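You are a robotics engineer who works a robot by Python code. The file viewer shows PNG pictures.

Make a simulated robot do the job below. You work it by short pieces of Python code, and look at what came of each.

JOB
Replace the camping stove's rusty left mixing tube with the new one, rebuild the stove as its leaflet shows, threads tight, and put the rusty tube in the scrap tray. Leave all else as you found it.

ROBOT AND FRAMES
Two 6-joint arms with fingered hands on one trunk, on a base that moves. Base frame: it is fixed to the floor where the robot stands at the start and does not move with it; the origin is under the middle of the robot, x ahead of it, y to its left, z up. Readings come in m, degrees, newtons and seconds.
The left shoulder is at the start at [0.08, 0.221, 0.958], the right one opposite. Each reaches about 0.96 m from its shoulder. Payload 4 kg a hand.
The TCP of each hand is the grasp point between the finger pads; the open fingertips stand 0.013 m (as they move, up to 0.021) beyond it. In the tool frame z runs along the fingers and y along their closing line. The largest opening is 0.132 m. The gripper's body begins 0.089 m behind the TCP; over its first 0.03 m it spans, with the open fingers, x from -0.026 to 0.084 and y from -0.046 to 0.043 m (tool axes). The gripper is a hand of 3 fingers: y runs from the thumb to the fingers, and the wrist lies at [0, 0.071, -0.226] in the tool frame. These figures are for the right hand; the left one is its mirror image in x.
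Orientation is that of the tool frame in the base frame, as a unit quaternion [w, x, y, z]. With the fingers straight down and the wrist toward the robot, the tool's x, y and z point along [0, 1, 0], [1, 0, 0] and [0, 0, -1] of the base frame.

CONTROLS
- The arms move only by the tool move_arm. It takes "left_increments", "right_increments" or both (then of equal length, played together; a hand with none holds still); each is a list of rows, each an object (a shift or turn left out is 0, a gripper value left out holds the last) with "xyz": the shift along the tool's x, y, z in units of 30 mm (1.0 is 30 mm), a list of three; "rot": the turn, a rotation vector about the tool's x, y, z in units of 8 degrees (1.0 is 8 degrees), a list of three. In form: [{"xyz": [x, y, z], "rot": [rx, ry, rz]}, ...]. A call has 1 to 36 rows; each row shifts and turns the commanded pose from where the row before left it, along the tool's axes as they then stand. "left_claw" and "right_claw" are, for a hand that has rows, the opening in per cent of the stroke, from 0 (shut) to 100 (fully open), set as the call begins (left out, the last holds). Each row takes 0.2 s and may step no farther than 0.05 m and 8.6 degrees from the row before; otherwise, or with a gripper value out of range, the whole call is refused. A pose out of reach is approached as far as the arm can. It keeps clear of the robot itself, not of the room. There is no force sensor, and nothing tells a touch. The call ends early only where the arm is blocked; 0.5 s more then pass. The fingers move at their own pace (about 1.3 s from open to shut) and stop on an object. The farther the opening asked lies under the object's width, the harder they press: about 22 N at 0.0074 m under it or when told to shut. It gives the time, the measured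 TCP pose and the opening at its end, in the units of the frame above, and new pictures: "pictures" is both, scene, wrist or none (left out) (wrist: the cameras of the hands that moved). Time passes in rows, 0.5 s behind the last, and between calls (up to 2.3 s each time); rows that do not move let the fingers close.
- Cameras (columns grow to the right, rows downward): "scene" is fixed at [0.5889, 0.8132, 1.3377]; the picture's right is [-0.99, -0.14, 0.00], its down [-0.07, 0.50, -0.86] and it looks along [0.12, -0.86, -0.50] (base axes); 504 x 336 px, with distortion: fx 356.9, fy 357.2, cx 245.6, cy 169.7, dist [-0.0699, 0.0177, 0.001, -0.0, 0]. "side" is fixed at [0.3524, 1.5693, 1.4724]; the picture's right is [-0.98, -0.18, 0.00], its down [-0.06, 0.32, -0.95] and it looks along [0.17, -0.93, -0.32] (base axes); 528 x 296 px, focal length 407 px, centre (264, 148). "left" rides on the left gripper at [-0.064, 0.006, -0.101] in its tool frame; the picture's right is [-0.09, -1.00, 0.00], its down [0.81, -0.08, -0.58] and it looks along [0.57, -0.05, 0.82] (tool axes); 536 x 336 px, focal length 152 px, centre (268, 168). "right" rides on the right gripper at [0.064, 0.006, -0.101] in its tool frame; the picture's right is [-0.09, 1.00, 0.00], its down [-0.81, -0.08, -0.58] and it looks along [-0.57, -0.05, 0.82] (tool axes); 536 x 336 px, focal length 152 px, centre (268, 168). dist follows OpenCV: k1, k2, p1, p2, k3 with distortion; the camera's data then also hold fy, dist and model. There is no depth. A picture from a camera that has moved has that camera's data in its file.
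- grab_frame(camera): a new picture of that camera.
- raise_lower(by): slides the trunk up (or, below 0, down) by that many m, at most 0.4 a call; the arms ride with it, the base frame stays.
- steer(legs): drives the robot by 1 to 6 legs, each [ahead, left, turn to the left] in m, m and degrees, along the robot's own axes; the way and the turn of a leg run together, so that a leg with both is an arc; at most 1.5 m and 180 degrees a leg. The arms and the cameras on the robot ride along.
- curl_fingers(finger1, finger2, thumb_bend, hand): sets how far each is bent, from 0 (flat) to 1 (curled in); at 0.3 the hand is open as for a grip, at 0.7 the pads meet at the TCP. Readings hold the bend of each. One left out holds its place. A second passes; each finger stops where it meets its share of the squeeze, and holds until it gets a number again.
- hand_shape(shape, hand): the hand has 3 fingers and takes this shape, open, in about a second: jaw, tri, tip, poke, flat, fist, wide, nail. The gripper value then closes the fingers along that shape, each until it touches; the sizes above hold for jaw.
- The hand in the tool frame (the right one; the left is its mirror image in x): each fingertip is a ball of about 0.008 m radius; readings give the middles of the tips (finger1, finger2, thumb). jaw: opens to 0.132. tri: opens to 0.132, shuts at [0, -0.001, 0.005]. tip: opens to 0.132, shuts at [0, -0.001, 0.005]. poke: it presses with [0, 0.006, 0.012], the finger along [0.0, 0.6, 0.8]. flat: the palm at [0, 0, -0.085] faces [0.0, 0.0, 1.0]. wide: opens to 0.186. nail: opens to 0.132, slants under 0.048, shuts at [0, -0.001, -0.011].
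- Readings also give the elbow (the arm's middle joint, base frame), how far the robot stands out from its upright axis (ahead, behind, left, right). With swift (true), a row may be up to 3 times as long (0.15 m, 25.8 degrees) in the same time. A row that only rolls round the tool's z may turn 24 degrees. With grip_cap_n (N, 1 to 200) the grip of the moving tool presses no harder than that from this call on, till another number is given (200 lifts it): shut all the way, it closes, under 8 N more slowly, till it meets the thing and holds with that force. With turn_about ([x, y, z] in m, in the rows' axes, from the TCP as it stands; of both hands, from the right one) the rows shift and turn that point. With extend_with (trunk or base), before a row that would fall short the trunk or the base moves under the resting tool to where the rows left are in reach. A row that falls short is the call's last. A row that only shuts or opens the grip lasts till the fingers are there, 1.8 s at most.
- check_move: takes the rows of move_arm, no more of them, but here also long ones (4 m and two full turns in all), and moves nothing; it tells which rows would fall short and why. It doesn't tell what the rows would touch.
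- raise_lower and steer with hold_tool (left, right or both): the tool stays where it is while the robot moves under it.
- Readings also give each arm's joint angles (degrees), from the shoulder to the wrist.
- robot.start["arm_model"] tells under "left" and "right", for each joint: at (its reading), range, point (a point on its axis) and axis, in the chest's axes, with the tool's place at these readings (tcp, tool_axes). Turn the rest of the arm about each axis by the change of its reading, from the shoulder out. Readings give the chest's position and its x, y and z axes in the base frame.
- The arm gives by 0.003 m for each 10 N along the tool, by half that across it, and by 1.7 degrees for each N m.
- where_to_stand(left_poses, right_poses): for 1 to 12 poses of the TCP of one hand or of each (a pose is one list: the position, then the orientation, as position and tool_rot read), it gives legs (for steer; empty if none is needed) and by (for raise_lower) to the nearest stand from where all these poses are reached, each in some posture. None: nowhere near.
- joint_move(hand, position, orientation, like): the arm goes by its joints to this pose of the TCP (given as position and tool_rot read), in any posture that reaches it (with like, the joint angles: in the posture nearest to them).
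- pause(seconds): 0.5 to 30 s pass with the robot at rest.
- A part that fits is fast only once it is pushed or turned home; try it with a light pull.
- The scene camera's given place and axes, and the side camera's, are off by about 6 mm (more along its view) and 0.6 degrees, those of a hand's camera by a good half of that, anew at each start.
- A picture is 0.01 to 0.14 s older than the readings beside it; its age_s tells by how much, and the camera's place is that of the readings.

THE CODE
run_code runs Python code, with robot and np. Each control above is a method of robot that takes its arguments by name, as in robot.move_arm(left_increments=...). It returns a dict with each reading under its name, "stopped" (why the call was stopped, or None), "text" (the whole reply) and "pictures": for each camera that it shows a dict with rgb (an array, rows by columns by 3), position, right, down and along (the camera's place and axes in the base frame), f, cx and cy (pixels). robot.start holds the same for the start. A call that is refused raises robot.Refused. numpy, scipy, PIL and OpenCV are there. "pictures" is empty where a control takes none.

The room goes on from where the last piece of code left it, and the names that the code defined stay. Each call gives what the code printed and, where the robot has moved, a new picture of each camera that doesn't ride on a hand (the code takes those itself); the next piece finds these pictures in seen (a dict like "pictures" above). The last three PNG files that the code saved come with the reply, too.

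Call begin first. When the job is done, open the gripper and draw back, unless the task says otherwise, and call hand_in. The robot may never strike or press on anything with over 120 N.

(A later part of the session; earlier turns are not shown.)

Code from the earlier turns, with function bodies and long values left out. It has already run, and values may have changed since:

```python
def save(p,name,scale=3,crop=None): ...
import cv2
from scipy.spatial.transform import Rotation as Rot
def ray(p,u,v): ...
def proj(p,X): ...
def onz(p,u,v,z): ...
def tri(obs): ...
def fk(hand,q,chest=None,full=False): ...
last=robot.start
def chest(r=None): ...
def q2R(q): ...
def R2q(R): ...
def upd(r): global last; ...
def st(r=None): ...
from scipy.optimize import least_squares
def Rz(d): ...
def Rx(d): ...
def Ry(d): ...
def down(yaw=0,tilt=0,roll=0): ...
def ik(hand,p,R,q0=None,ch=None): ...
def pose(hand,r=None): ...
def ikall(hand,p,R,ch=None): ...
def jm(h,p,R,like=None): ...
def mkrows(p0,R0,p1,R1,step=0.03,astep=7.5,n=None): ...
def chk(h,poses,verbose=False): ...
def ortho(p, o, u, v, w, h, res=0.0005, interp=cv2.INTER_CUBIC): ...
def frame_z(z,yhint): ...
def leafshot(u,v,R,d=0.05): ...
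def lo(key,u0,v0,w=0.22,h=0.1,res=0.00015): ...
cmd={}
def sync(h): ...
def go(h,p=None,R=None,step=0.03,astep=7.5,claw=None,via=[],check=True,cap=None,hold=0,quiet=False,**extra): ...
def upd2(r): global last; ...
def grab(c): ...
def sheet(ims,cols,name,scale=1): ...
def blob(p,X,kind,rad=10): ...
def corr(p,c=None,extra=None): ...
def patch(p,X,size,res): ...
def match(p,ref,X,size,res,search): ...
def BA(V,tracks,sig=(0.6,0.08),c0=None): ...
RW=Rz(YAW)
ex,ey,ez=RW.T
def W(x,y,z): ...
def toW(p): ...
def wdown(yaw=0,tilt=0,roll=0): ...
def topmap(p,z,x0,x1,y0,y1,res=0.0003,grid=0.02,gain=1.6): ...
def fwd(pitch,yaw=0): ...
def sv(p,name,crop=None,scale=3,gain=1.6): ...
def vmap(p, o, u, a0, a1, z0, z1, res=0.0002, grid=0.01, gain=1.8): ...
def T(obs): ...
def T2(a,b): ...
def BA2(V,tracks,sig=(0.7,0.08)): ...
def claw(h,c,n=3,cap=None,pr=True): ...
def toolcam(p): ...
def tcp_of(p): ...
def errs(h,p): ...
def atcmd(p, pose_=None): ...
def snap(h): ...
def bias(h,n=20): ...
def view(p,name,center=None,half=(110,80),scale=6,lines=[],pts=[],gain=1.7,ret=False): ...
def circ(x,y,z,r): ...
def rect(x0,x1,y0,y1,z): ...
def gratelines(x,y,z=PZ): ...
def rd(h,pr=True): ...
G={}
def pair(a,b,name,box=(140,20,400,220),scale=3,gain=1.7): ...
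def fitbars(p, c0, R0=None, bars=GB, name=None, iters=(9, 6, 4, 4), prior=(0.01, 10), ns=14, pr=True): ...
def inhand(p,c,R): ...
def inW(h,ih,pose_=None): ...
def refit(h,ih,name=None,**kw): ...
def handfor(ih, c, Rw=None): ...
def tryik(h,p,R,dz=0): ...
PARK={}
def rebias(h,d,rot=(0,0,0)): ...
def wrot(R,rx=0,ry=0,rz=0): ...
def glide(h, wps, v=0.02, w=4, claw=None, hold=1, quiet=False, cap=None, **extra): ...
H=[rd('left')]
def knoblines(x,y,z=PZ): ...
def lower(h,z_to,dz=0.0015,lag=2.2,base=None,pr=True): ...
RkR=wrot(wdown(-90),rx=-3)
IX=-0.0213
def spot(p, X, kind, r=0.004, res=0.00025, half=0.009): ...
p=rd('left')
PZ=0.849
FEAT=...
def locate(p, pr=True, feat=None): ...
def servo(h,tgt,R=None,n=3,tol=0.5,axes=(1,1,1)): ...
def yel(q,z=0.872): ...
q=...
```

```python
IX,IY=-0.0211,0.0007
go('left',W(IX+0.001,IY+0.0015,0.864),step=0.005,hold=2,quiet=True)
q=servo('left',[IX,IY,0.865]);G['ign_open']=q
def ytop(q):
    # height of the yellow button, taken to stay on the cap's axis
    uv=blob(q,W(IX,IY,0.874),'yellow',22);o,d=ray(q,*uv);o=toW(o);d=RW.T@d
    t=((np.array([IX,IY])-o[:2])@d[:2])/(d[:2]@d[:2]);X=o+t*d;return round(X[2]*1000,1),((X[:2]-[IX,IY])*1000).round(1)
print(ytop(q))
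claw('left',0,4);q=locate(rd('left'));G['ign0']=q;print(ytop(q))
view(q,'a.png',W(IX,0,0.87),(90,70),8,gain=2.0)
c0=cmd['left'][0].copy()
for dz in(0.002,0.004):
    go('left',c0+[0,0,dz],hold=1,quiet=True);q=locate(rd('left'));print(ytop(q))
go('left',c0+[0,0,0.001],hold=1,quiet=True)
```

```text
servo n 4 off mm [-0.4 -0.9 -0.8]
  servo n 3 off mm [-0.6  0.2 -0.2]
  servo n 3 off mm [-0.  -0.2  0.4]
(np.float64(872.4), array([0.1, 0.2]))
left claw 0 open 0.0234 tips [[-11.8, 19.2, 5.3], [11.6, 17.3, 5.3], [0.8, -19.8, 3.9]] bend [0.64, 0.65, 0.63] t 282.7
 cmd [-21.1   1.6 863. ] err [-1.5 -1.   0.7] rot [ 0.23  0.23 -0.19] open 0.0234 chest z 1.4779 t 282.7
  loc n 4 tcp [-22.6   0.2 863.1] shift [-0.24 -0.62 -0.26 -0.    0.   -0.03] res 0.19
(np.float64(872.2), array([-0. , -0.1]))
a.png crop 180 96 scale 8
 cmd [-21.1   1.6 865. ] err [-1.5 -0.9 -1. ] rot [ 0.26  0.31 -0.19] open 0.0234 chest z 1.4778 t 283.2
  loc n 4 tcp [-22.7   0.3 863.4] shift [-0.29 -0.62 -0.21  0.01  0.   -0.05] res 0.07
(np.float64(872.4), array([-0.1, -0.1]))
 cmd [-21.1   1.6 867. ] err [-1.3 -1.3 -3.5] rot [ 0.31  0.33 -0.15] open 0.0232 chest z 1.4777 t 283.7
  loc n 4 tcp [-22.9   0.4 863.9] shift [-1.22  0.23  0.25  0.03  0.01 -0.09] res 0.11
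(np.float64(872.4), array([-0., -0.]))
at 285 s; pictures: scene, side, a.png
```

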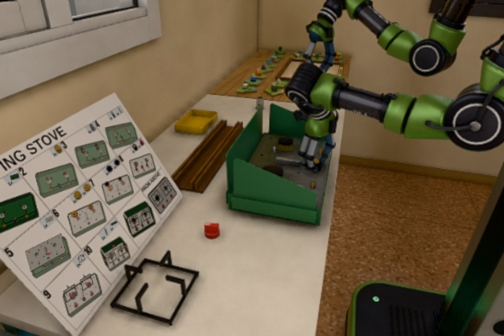

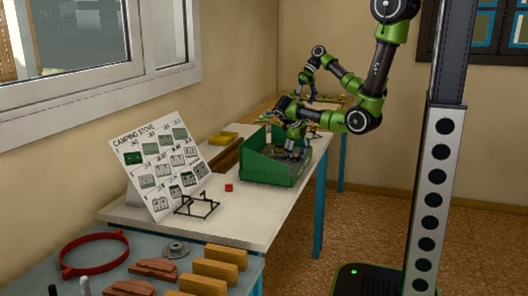

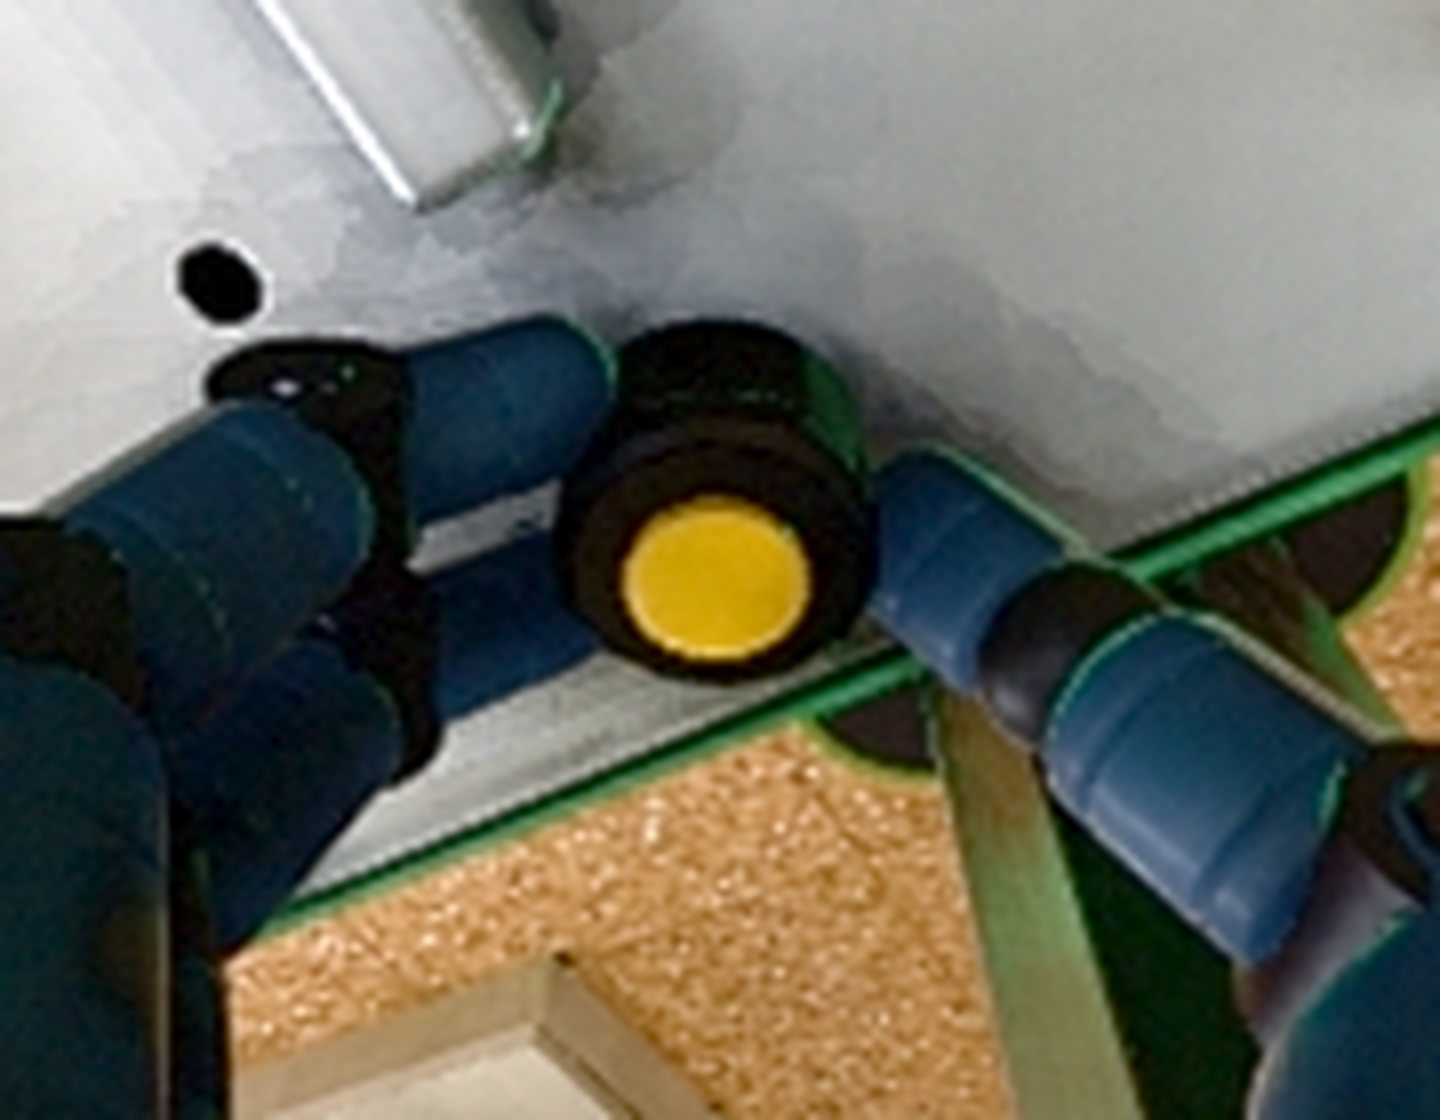

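```python
def yawerr(h): return round(float(bias(h,1)[0][5]),2)
for yaw in (62,75,100,135):
    go('left',None,wdown(yaw),astep=4 if yaw<80 else 6,hold=1,quiet=True);q=locate(rd('left'));print(yaw,ytop(q),(q['tips']*1000).round(1).tolist())
view(q,'a.png',W(IX,0,0.87),(90,70),8,gain=2.0)
```

```text
cmd [-21.1   1.6 864. ] err [-1.8 -2.  -0.4] rot [0.08 0.26 0.02] open 0.0232 chest z 1.4779 t 285.4
  loc n 4 tcp [-22.8   0.  863.6] shift [-0.09  0.88 -0.52  0.   -0.   -0.04] res 0.11
62 (np.float64(872.4), array([-0., -0.])) [[-11.8, 19.2, 5.3], [11.6, 17.3, 5.3], [0.8, -19.8, 3.9]]
 cmd [-21.1   1.6 864. ] err [-0.8 -2.2 -0.3] rot [0.18 0.3  0.08] open 0.0231 chest z 1.4779 t 287.0
  loc n 6 tcp [-22.6  -0.3 864.1] shift [-0.33  1.21  0.35  0.06 -0.01 -0.08] res 0.53
75 (np.float64(872.6), array([-0. , -0.1])) [[-11.8, 19.2, 5.3], [11.6, 17.3, 5.3], [0.8, -19.8, 3.9]]
 cmd [-21.1   1.6 864. ] err [-0.9 -3.3 -0.1] rot [ 0.06  0.07 -0.1 ] open 0.0231 chest z 1.4779 t 288.6
  loc n 6 tcp [-22.3  -0.8 864.1] shift [-0.47  0.54  0.94  0.07  0.    0.  ] res 0.47
100 (np.float64(872.7), array([ 0., -0.])) [[-11.8, 19.2, 5.3], [11.4, 15.1, 3.7], [0.8, -19.8, 3.9]]
 cmd [-21.1   1.6 864. ] err [ 0.1 -3.2  0. ] rot [-0.32  0.09 -0.24] open 0.0232 chest z 1.478 t 290.3
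  loc n 5 tcp [-21.3  -1.2 864.8] shift [-0.07  0.2   1.72  0.1  -0.03  0.05] res 0.9
135 (np.float64(872.7), array([ 0.2, -0.2])) [[-11.8, 19.2, 5.3], [11.4, 15.1, 3.7], [0.8, -19.8, 3.9]]
a.png crop 180 95 scale 8
at 290 s; pictures: scene, side, a.png
```

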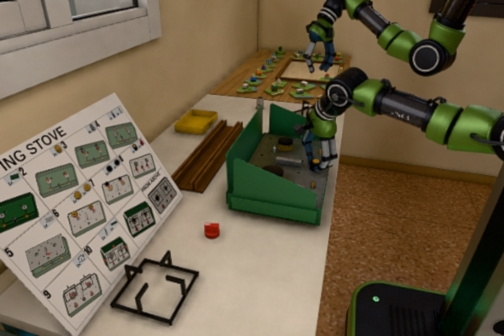

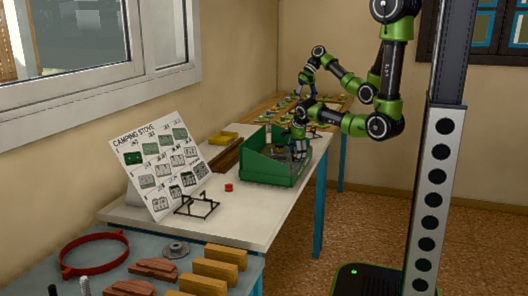

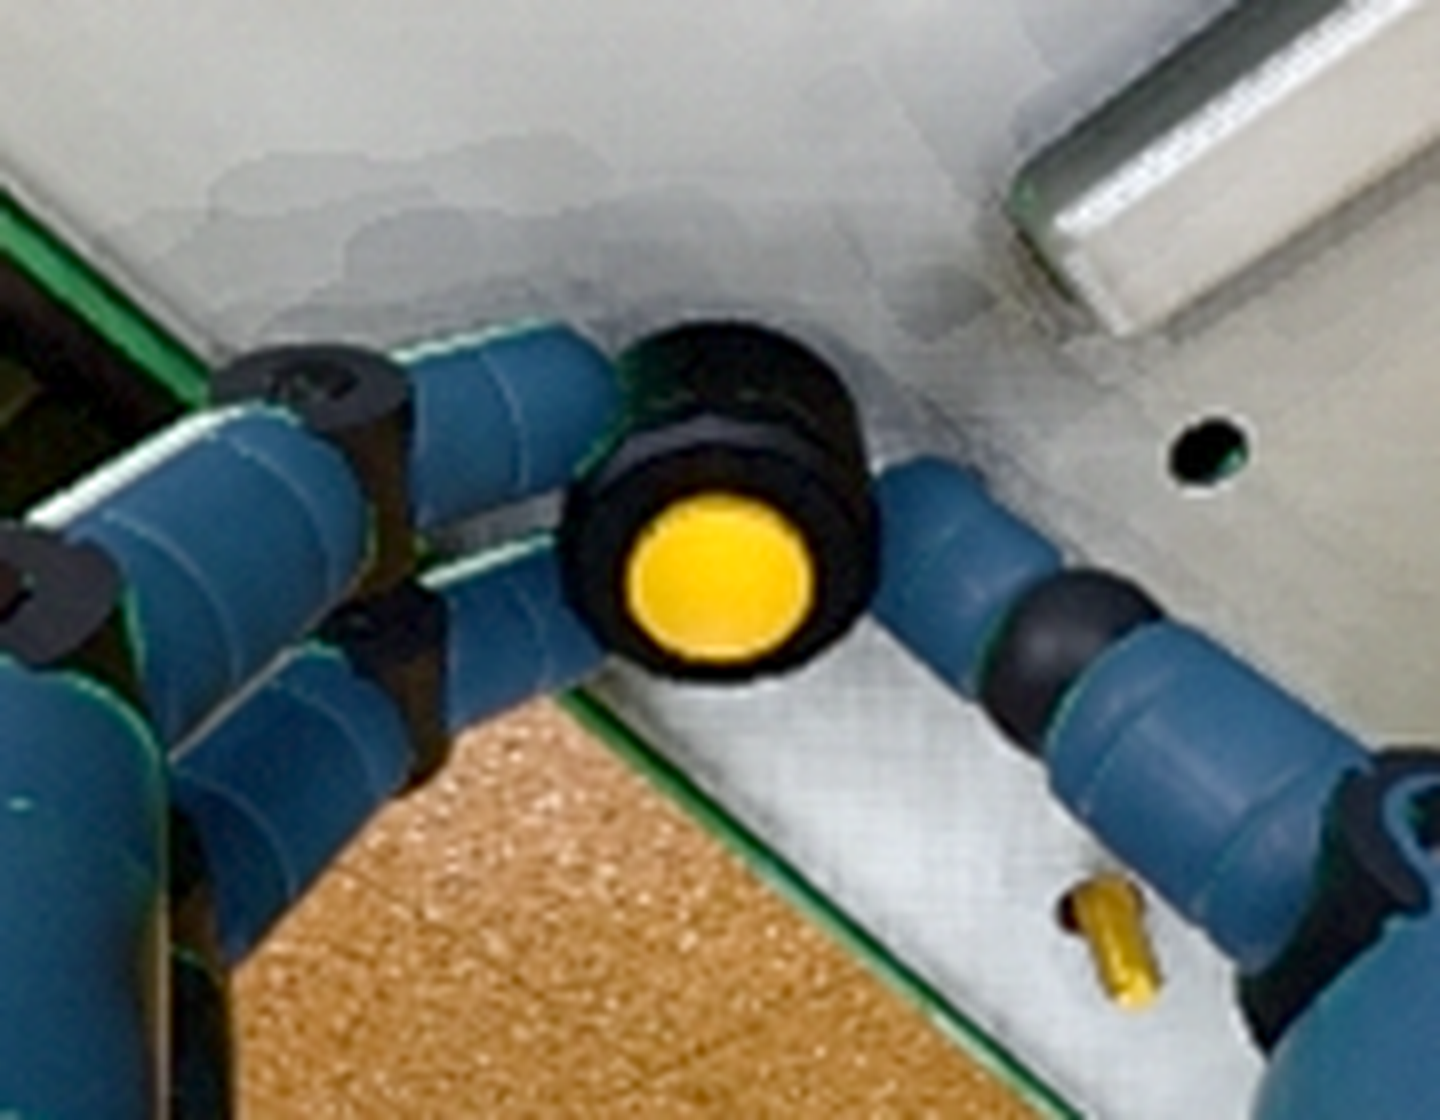

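```python
GC=np.array([-0.0008,0.0013,0])
def axpose(x,y,z,yaw,gc=GC):
    R=wdown(yaw);return W(x,y,z)-R@gc,R
def arc(h,x,y,z0,z1,y0,y1,astep=7,gc=GC,hold=1,**kw):
    n=max(1,int(np.ceil(abs(y1-y0)/astep)));ps=[axpose(x,y,z0+(z1-z0)*(i+1)/n,y0+(y1-y0)*(i+1)/n,gc) for i in range(n)]
    return go(h,*ps[-1],via=ps[:-1],astep=8.5,hold=hold,quiet=True,**kw)
turned=80;ytz=872.7;CX,CY=IX+0.0005,IY+0.0008
def pulltest():
    c0=cmd['left'][0].copy();go('left',c0+[0,0,0.003],hold=1,quiet=True,check=False);q=locate(snap('left'),False);yt=ytop(q)
    print('   pull: lag',bias('left',1)[0][:3].round(1),'ytop',yt);return q,yt[0],c0
def unscrew_stroke():
    global turned,ytz
    z=0.8645+(ytz-872.4)/1000
    claw('left',30,2,pr=False)
    arc('left',CX,CY,z,z,135,50,astep=8.4)
    claw('left',0,2,pr=False);q=locate(snap('left'),False);y0=ytop(q)
    arc('left',CX,CY,z+0.0005,z+0.001,50,135,astep=7);turned+=85
    q=locate(snap('left'),False);y1=ytop(q);print('turned',turned,'ytop',y0,y1,'err',bias('left',1)[0].round(1),'open',last['left_opening'])
    q,yp,c0=pulltest()
    free=yp-y1[0]>1.3
    if not free: go('left',c0,quiet=True,check=False);ytz=y1[0]
    return free,q
q,yp,c0=pulltest();go('left',c0,quiet=True)
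for i in range(3):
    free,q=unscrew_stroke()
    if free: break
view(q,'a.png',W(IX,0,0.87),(90,70),8,gain=2.0)
```

```text
pull: lag [-0.  -3.2 -2.6] ytop (np.float64(872.7), array([ 0.2, -0.1]))
turned 165 ytop (np.float64(872.7), array([-0.1, -0.1])) (np.float64(872.9), array([ 0.1, -0.1])) err [ 0.6 -3.   0.4 -0.2  0.1 -0.1] open 0.0231
   pull: lag [ 0.7 -3.  -2.3] ytop (np.float64(872.9), array([ 0.1, -0.1]))
turned 250 ytop (np.float64(872.9), array([-0.1, -0.1])) (np.float64(873.4), array([ 0.2, -0.2])) err [ 1.4 -2.5 -0.4  0.1 -0.1 -0.2] open 0.0233
   pull: lag [ 1.4 -2.6 -3.1] ytop (np.float64(873.4), array([ 0.2, -0.1]))
turned 335 ytop (np.float64(873.3), array([-0., -0.])) (np.float64(873.8), array([ 0.1, -0.1])) err [ 1.5 -1.6 -1.4 -0.   0.2 -0.3] open 0.0249
   pull: lag [ 1.3 -1.8 -3.9] ytop (np.float64(873.8), array([ 0.1, -0.1]))
a.png crop 178 95 scale 8
at 321 s; pictures: scene, side, a.png
```

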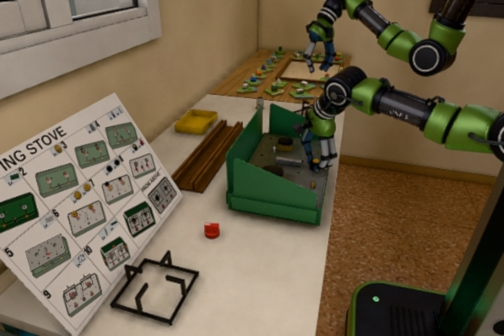

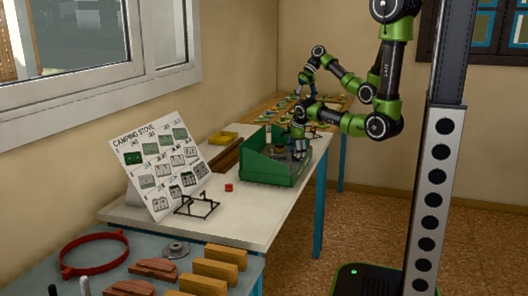

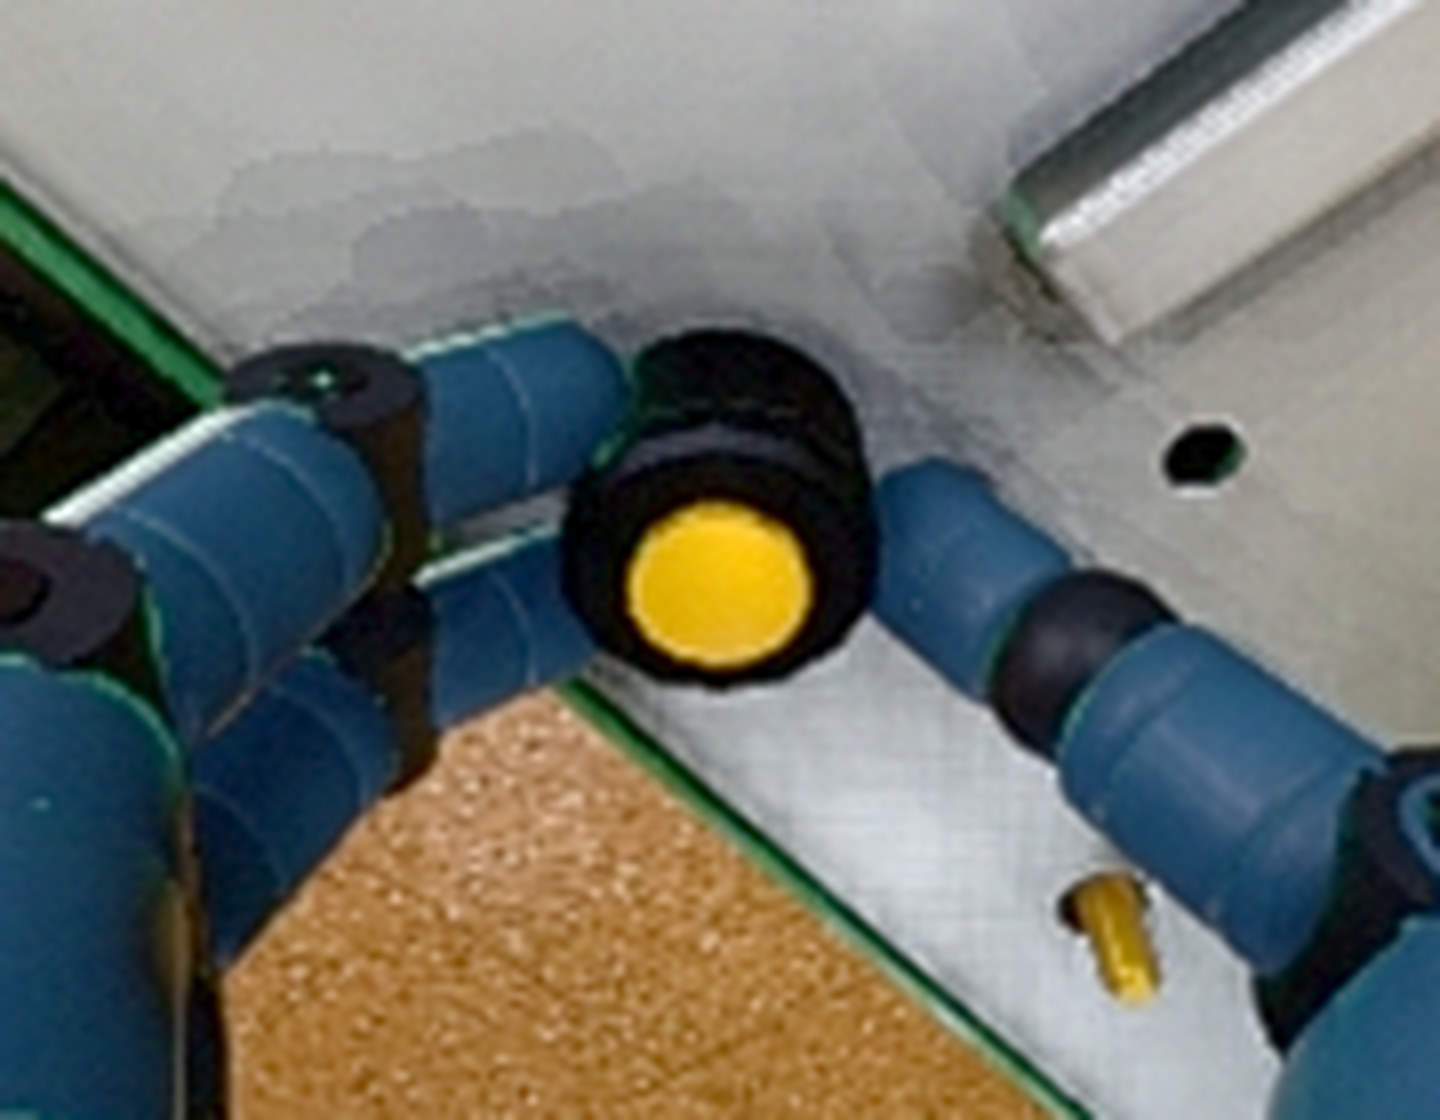

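```python
CX,CY=IX+0.0008,IY-0.0002
def unscrew_stroke():
    global turned,ytz
    z=0.8645+(ytz-872.4)/1000
    claw('left',30,2,pr=False)
    arc('left',CX,CY,z,z,135,50,astep=8.4)
    claw('left',0,2,pr=False);q=locate(snap('left'),False);y0=ytop(q);e0=bias('left',1)[0]
    arc('left',CX,CY,z+0.0005,z+0.001,50,135,astep=7);turned+=85
    q=locate(snap('left'),False);y1=ytop(q);print('turned',turned,'ytop',y0,y1,'err',e0[:3].round(1),bias('left',1)[0].round(1),'open',last['left_opening'])
    q,yp,c0=pulltest()
    free=yp-y1[0]>1.3 or y1[0]-y0[0]>1.0
    if not free: go('left',c0,quiet=True,check=False);ytz=y1[0]
    return free,q
for i in range(5):
    free,q=unscrew_stroke()
    if free: break
print(free)
view(q,'a.png',W(IX,0,0.87),(90,70),8,gain=2.0)
```

```text
turned 420 ytop (np.float64(873.6), array([-0., -0.])) (np.float64(874.2), array([ 0.2, -0.2])) err [-0.2 -3.4 -1.3] [ 2.8 -1.4 -1.1  0.1  0.1 -0.1] open 0.0236
   pull: lag [ 2.7 -1.4 -3.8] ytop (np.float64(874.2), array([ 0.2, -0.2]))
turned 505 ytop (np.float64(874.4), array([-0., -0.])) (np.float64(874.6), array([ 0.2, -0.2])) err [-0.1 -3.9 -1.3] [ 2.7 -1.  -1.5  0.1 -0.1 -0.2] open 0.0231
   pull: lag [ 2.6 -0.9 -4.2] ytop (np.float64(874.4), array([ 0.2, -0.1]))
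turned 590 ytop (np.float64(874.7), array([-0., -0.])) (np.float64(874.9), array([ 0.1, -0.1])) err [-0.7 -4.2 -1.8] [ 2.2 -0.2 -2.3  0.1 -0.2 -0.5] open 0.0237
   pull: lag [ 2.  -0.2 -4.8] ytop (np.float64(874.8), array([ 0.2, -0.1]))
turned 675 ytop (np.float64(875.1), array([-0. , -0.1])) (np.float64(875.4), array([ 0.2, -0.2])) err [ 1.  -4.  -1.8] [ 4.1 -0.  -1.7  0.2 -0.1 -0.3] open 0.0243
   pull: lag [ 4.   0.1 -4.3] ytop (np.float64(875.3), array([ 0.1, -0.1]))
turned 760 ytop (np.float64(875.6), array([0.2, 0.3])) (np.float64(875.8), array([ 0.2, -0.2])) err [ 0.1 -5.2 -1.5] [ 5.   0.  -3.2  0.2 -0.2 -0.3] open 0.0237
   pull: lag [ 4.9  0.  -5.9] ytop (np.float64(875.8), array([ 0.1, -0.1]))
False
a.png crop 174 99 scale 8
at 371 s; pictures: scene, side, a.png
```

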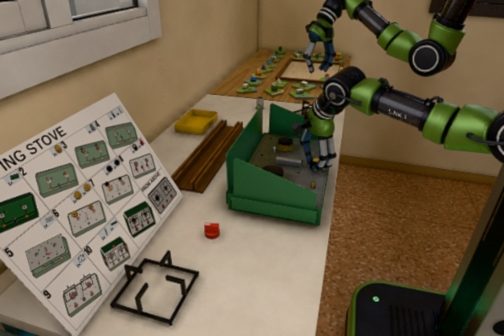

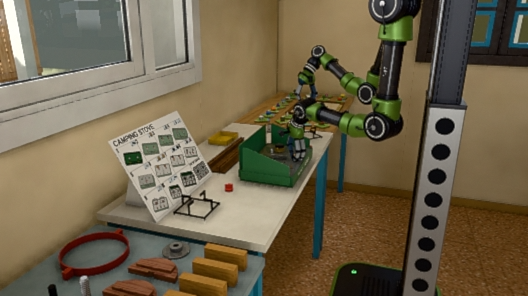

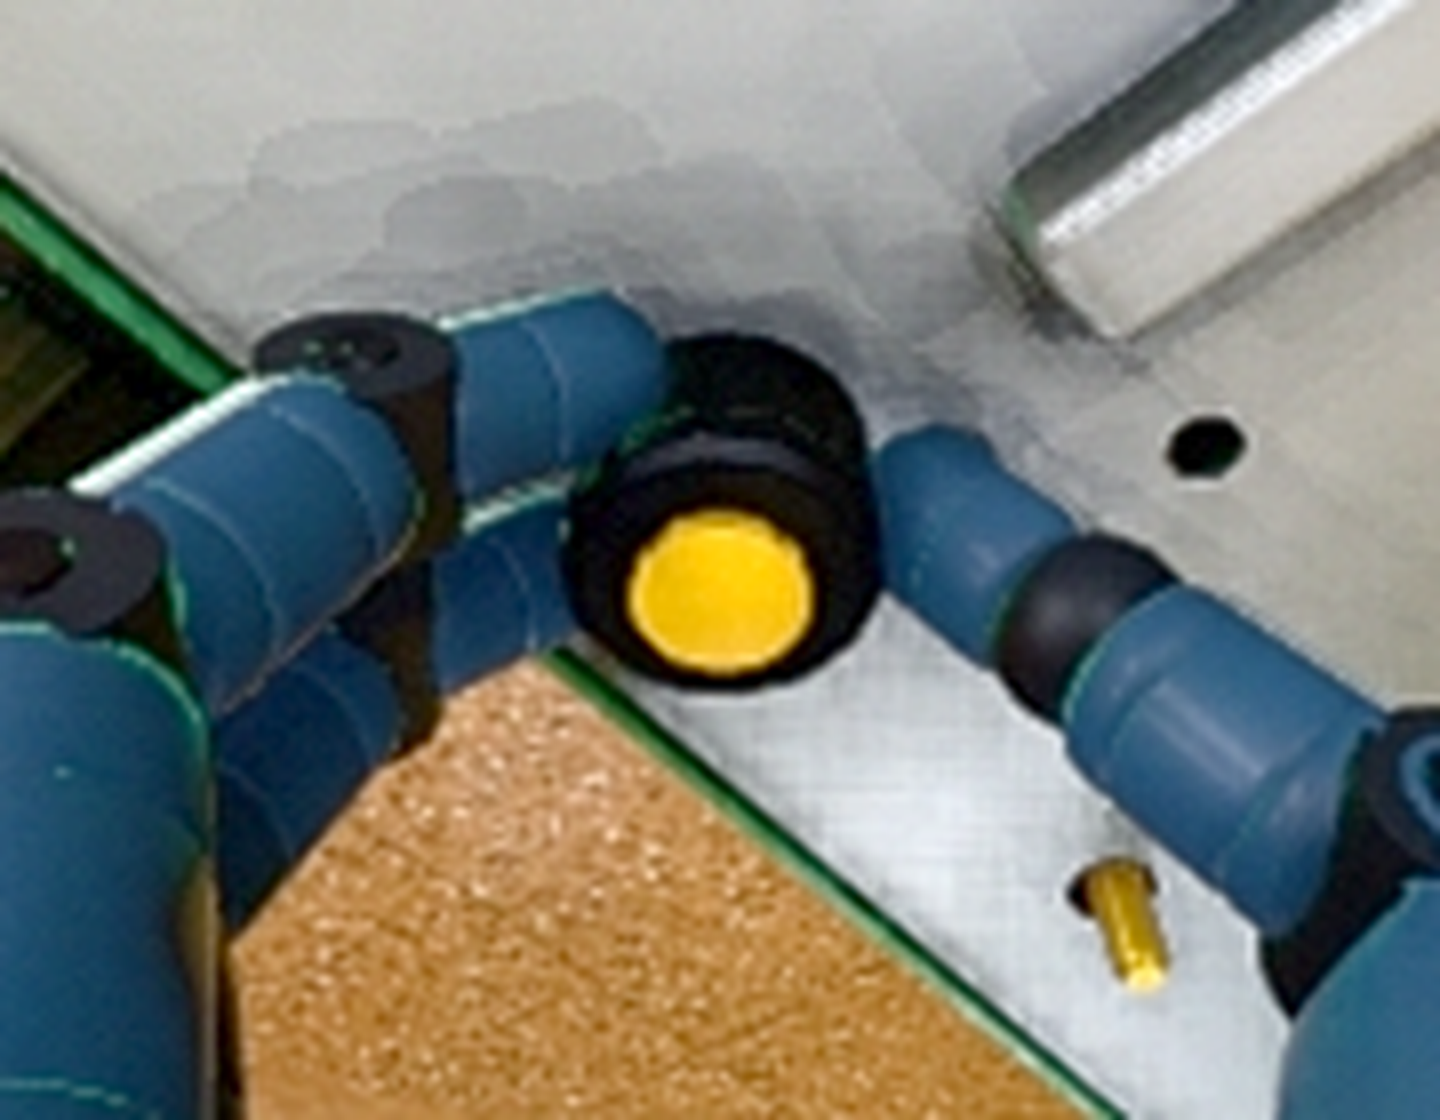

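```python
claw('left',34,2);q=locate(rd('left'));print(ytop(q))
for y0,y1 in((135,92),(92,50)):
    arc('left',CX,CY,0.868,0.868,y0,y1,astep=8.4);q=locate(rd('left'));print(ytop(q))
print(last['robot x, y, heading'],last['chest position'])
```

```text
left claw 34 open 0.0455 tips [[-12.2, 31.0, 5.8], [11.7, 30.0, 4.2], [-0.4, -30.7, 4.3]] bend [0.56, 0.56, 0.56] t 372.8
 cmd [-19.9  -1.  868.5] err [ 1.8 -5.5 -3.2] rot [-0.14 -0.   -0.14] open 0.0455 chest z 1.4769 t 372.8
  loc n 4 tcp [-18.8  -4.7 866.2] shift [-0.58  1.64  1.08  0.19  0.   -0.03] res 0.52
(np.float64(876.2), array([ 0., -0.]))
 cmd [-21.1  -0.8 868. ] err [ 0.5 -5.8 -1.9] rot [ 0.03  0.11 -0.22] open 0.0454 chest z 1.4769 t 374.7
  loc n 6 tcp [-19.8  -5.9 865.9] shift [ 1.39  0.76 -0.12 -0.03 -0.04  0.08] res 0.76
(np.float64(875.8), array([ 0., -0.]))
 cmd [-21.7   0.  868. ] err [ 0.7 -4.9 -3. ] rot [-0.    0.11 -0.24] open 0.0454 chest z 1.4769 t 376.4
  loc n 3 tcp [-21.4  -5.5 865. ] shift [-0.93 -0.63  0.7   0.06  0.01 -0.11] res 0.15
(np.float64(876.0), array([-0.1, -0.1]))
[0.0927, 0.0137, -7.7] [0.0929, 0.0116, 1.4769]
at 376 s; pictures: scene, side
```

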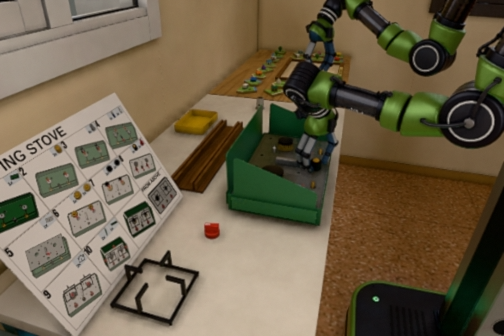

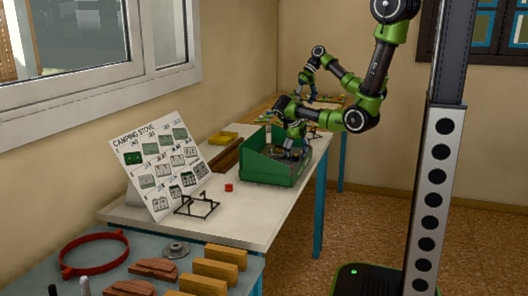

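```python
def anchor(h,q): cmd[h]=(q['tcp'][0].copy(),cmd[h][1])
def centre(h,tgt,n=2,tol=0.6):
    for i in range(n+1):
        q=locate(snap(h),False);anchor(h,q);d=np.array(tgt)-q['tcp'][0]
        if np.abs(d).max()*1000<tol or i==n: break
        go(h,tgt,hold=1,quiet=True,check=False)
    print('  centred n',q['n'],'off',(RW.T@d*1000).round(1));return q
CX,CY=IX,IY;ytz=875.9
def unscrew_stroke(first=False):
    global turned,ytz
    z=0.8645+(ytz-872.4)/1000
    if not first:
        claw('left',32,2,pr=False)
        arc('left',CX,CY,z,z,135,50,astep=8.4)
    centre('left',axpose(CX,CY,z,50)[0])
    claw('left',0,2,pr=False);q=locate(snap('left'),False);y0=ytop(q);e0=toW(q['tcp'][0])-toW(cmd['left'][0])
    arc('left',CX,CY,z+0.0005,z+0.001,50,135,astep=7);turned+=85
    q=locate(snap('left'),False);y1=ytop(q);print('turned',turned,'ytop',y0,y1,'err',(e0*1000).round(1),bias('left',1)[0].round(1),'open',last['left_opening'])
    q,yp,c0=pulltest()
    free=yp-y1[0]>1.3 or y1[0]-y0[0]>1.0
    if not free: go('left',c0,quiet=True,check=False);ytz=y1[0]
    return free,q
for i in range(4):
    free,q=unscrew_stroke(i==0)
    if free: break
print(free)
view(q,'a.png',W(IX,0,0.87),(90,70),8,gain=2.0)
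```

```text
centred n 2 off [-0.4  0.3  0.1]
turned 845 ytop (np.float64(875.7), array([-0.1, -0.1])) (np.float64(876.1), array([ 0.2, -0.2])) err [-0.1  0.3 -0.8] [-0.  -0.5 -1.   0.1  0.2 -0.1] open 0.0238
   pull: lag [ 0.  -0.5 -3.7] ytop (np.float64(876.2), array([ 0.2, -0.1]))
  centred n 2 off [-0.3  0.1  0. ]
turned 930 ytop (np.float64(876.1), array([-0., -0.])) (np.float64(876.7), array([ 0.2, -0.2])) err [-0.2  0.  -0.5] [ 0.6 -0.6 -0.8  0.1  0.1 -0.1] open 0.0228
   pull: lag [ 1.  -0.8 -3.6] ytop (np.float64(876.6), array([ 0.2, -0.2]))
  centred n 2 off [ 0.4 -0.2  0.1]
turned 1015 ytop (np.float64(876.2), array([-0.1, -0.1])) (np.float64(876.8), array([ 0.1, -0.1])) err [-0.6 -0.4 -0.6] [ 0.3 -2.7 -0.9 -0.1  0.  -0.3] open 0.0228
   pull: lag [ 0.3 -2.7 -3.6] ytop (np.float64(876.7), array([ 0.1, -0.1]))
  centred n 2 off [-0.4  0.4  0.3]
turned 1100 ytop (np.float64(876.9), array([0.1, 0.1])) (np.float64(876.5), array([-0.6,  0.5])) err [-0.4  0.1  0.1] [ 0.6  0.2 -0.1  0.1  0.2 -0.3] open 0.0227
   pull: lag [ 0.7 -0.4 -0.6] ytop (np.float64(879.3), array([-0.9,  0.8]))
True
a.png crop 179 91 scale 8
at 413 s; pictures: scene, side, a.png
```

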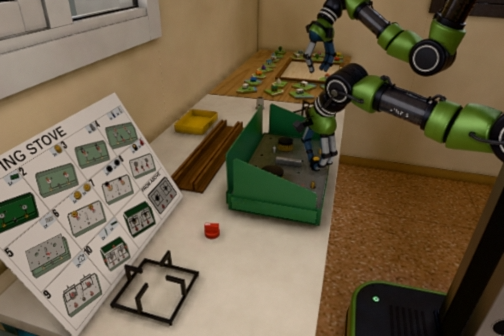

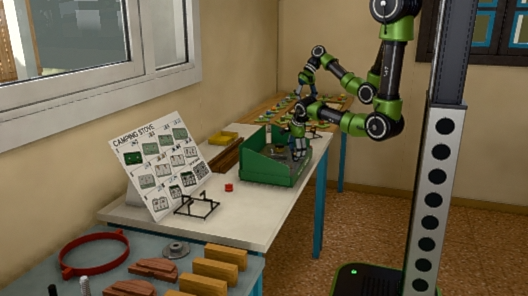

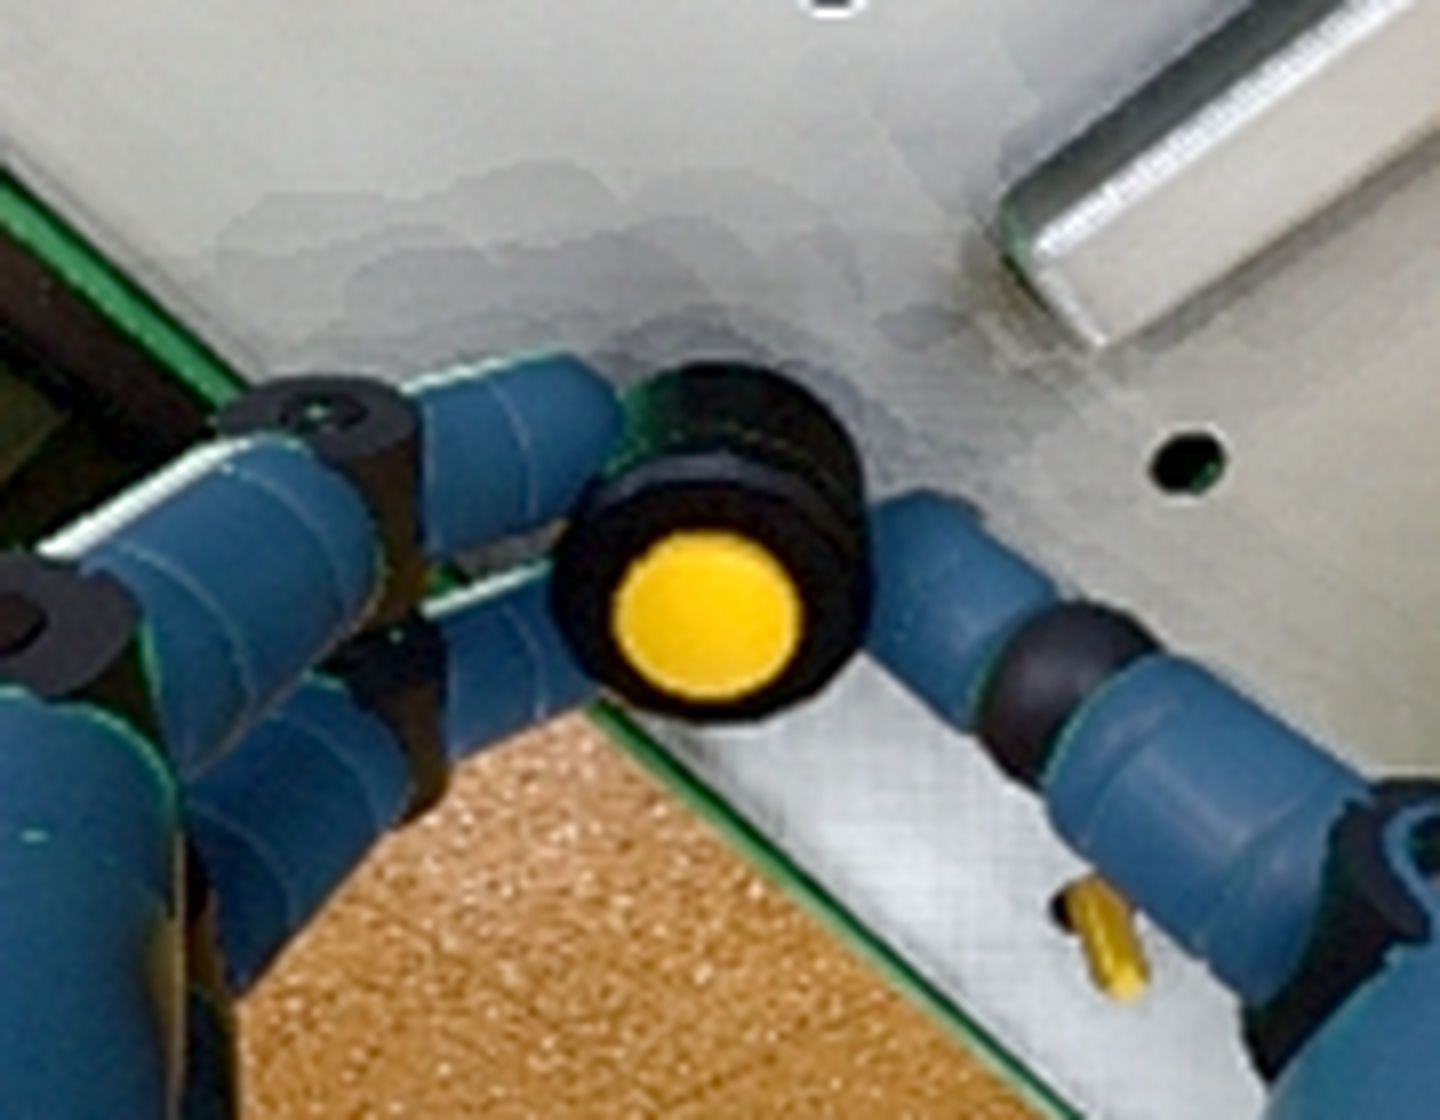

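```python
G['ign_free']=q;c0=cmd['left'][0].copy()
for dz in(0.005,0.012,0.025,0.06):
    go('left',c0+[0,0,dz],step=0.003,hold=1,quiet=True);q=locate(rd('left'))
pair(G['ign_free'],q,'a.png',(200,90,340,210),5.5)
sv(grab('scene'),'b.png',(260,110,360,210),10,1.3)
```

```text
cmd [-20.7  -0.8 877.9] err [ 0.8  1.1 -0.7] rot [ 0.13  0.29 -0.45] open 0.0227 chest z 1.4779 t 414.2
  loc n 5 tcp [-19.6   0.2 877.6] shift [ 0.75 -0.32  0.7   0.06 -0.06  0.09] res 0.46
 cmd [-20.7  -0.8 884.9] err [ 0.4 -0.6 -0.5] rot [ 0.15  0.22 -0.41] open 0.0227 chest z 1.4779 t 415.2
  loc n 5 tcp [-20.3  -0.  884.7] shift [ 0.06  0.62  0.48  0.05 -0.04  0.02] res 0.22
 cmd [-20.7  -0.8 897.9] err [ 0.   0.7 -0.3] rot [ 0.08  0.28 -0.45] open 0.0227 chest z 1.4779 t 416.6
  loc n 5 tcp [-20.5   0.4 897.5] shift [ 0.15  0.67  0.28  0.09 -0.04  0.09] res 0.33
 cmd [-20.7  -0.8 932.9] err [ 0.4 -0.1  0. ] rot [ 0.1   0.23 -0.45] open 0.0227 chest z 1.4779 t 419.3
  loc n 7 tcp [-20.2  -0.3 932.7] shift [ 0.07  0.99 -0.79  0.11 -0.04  0.04] res 0.33
at 419 s; pictures: scene, side, a.png, b.png
```

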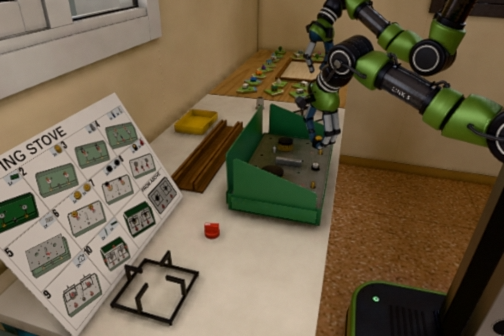

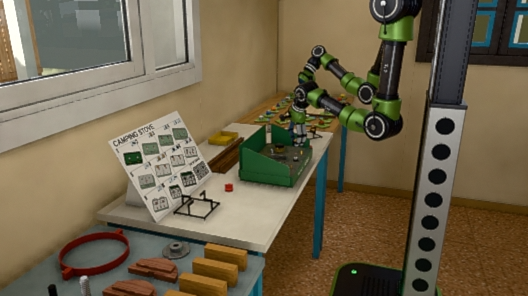

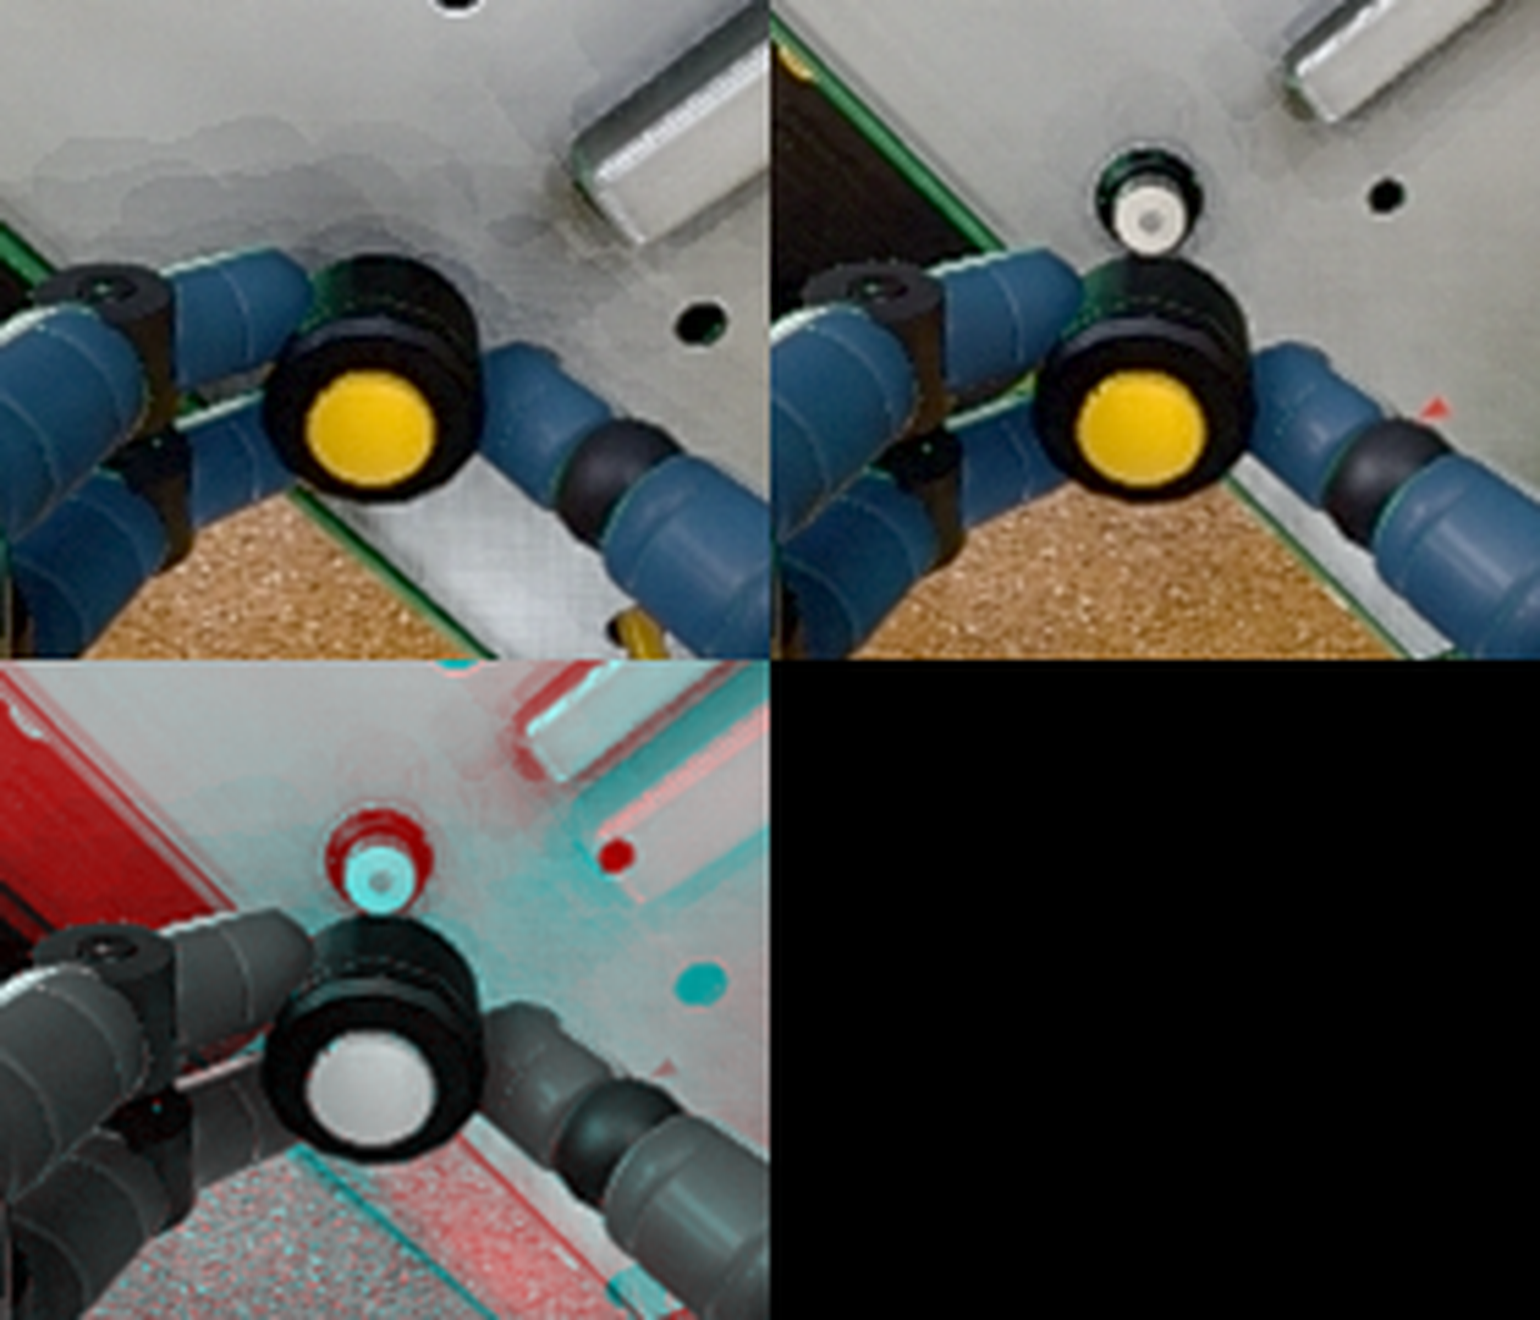

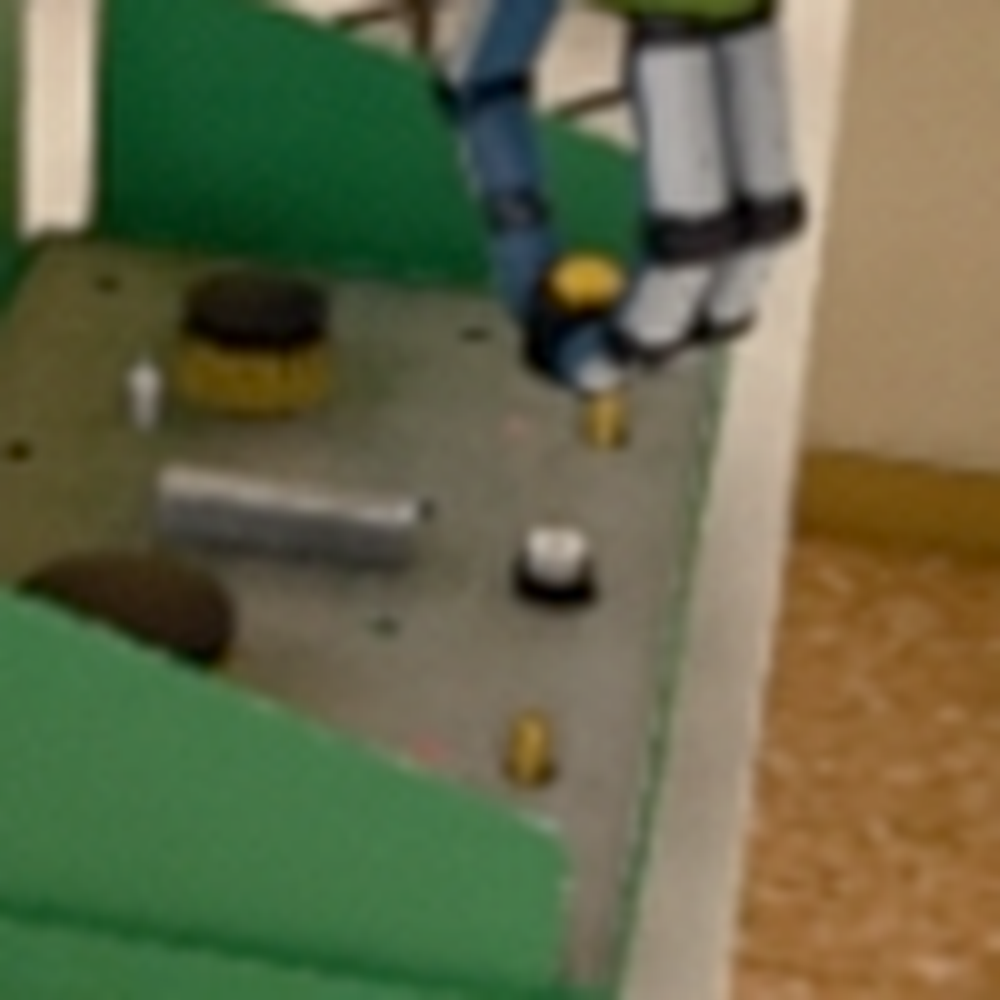

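```python
glide('left',[(W(-0.01,0.03,1.0),wdown(125)),(W(0.12,0.25,1.02),wdown(120)),(W(0.24,0.225,0.98),wdown(120)),(W(0.24,0.22,0.828),wdown(120))],v=0.025)
zc,p=lower('left',0.8095,lag=1.8)
```

```text
left at [0.8048 0.1395 0.8269] err mm [ 2.4 -0.8 -1.1] rot err [ 0.2  0.  -0.5] open 0.0224 t 426.5
 cmd [240.  220.  826.5] err [ 2.2  0.4 -1. ] rot [ 0.2   0.04 -0.43] open 0.0224 chest z 1.4776 t 427.1
 cmd [240. 220. 825.] err [ 1.9 -0.4  0. ] rot [ 0.19  0.07 -0.36] open 0.022 chest z 1.4776 t 428.1
 cmd [240.  220.  823.5] err [ 2.6  0.1 -1. ] rot [ 0.24  0.11 -0.3 ] open 0.0215 chest z 1.4776 t 428.7
 cmd [240. 220. 822.] err [ 1.3 -0.9 -0.2] rot [ 0.18  0.06 -0.36] open 0.0216 chest z 1.4776 t 430.0
 cmd [240.  220.  820.5] err [ 1.7 -0.4 -0.6] rot [ 0.16  0.06 -0.48] open 0.0216 chest z 1.4776 t 430.7
 cmd [240. 220. 819.] err [ 2.1 -0.5 -0.9] rot [ 0.27  0.08 -0.43] open 0.0216 chest z 1.4776 t 431.6
 cmd [240.  220.  817.5] err [ 1.4 -0.   0.1] rot [ 0.2   0.06 -0.42] open 0.0216 chest z 1.4776 t 432.2
 cmd [240. 220. 816.] err [ 0.1  0.3 -0.6] rot [ 0.19  0.05 -0.44] open 0.0221 chest z 1.4781 t 432.9
 cmd [240.  220.  814.5] err [-0.1  0.4  0.6] rot [ 0.22 -0.03 -0.43] open 0.0221 chest z 1.4781 t 433.7
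 cmd [240. 220. 813.] err [-0.1  0.4  1.9] rot [ 0.23 -0.03 -0.43] open 0.0221 chest z 1.4781 t 433.9
 contact; actual z 0.8149
at 434 s; pictures: scene, side
```

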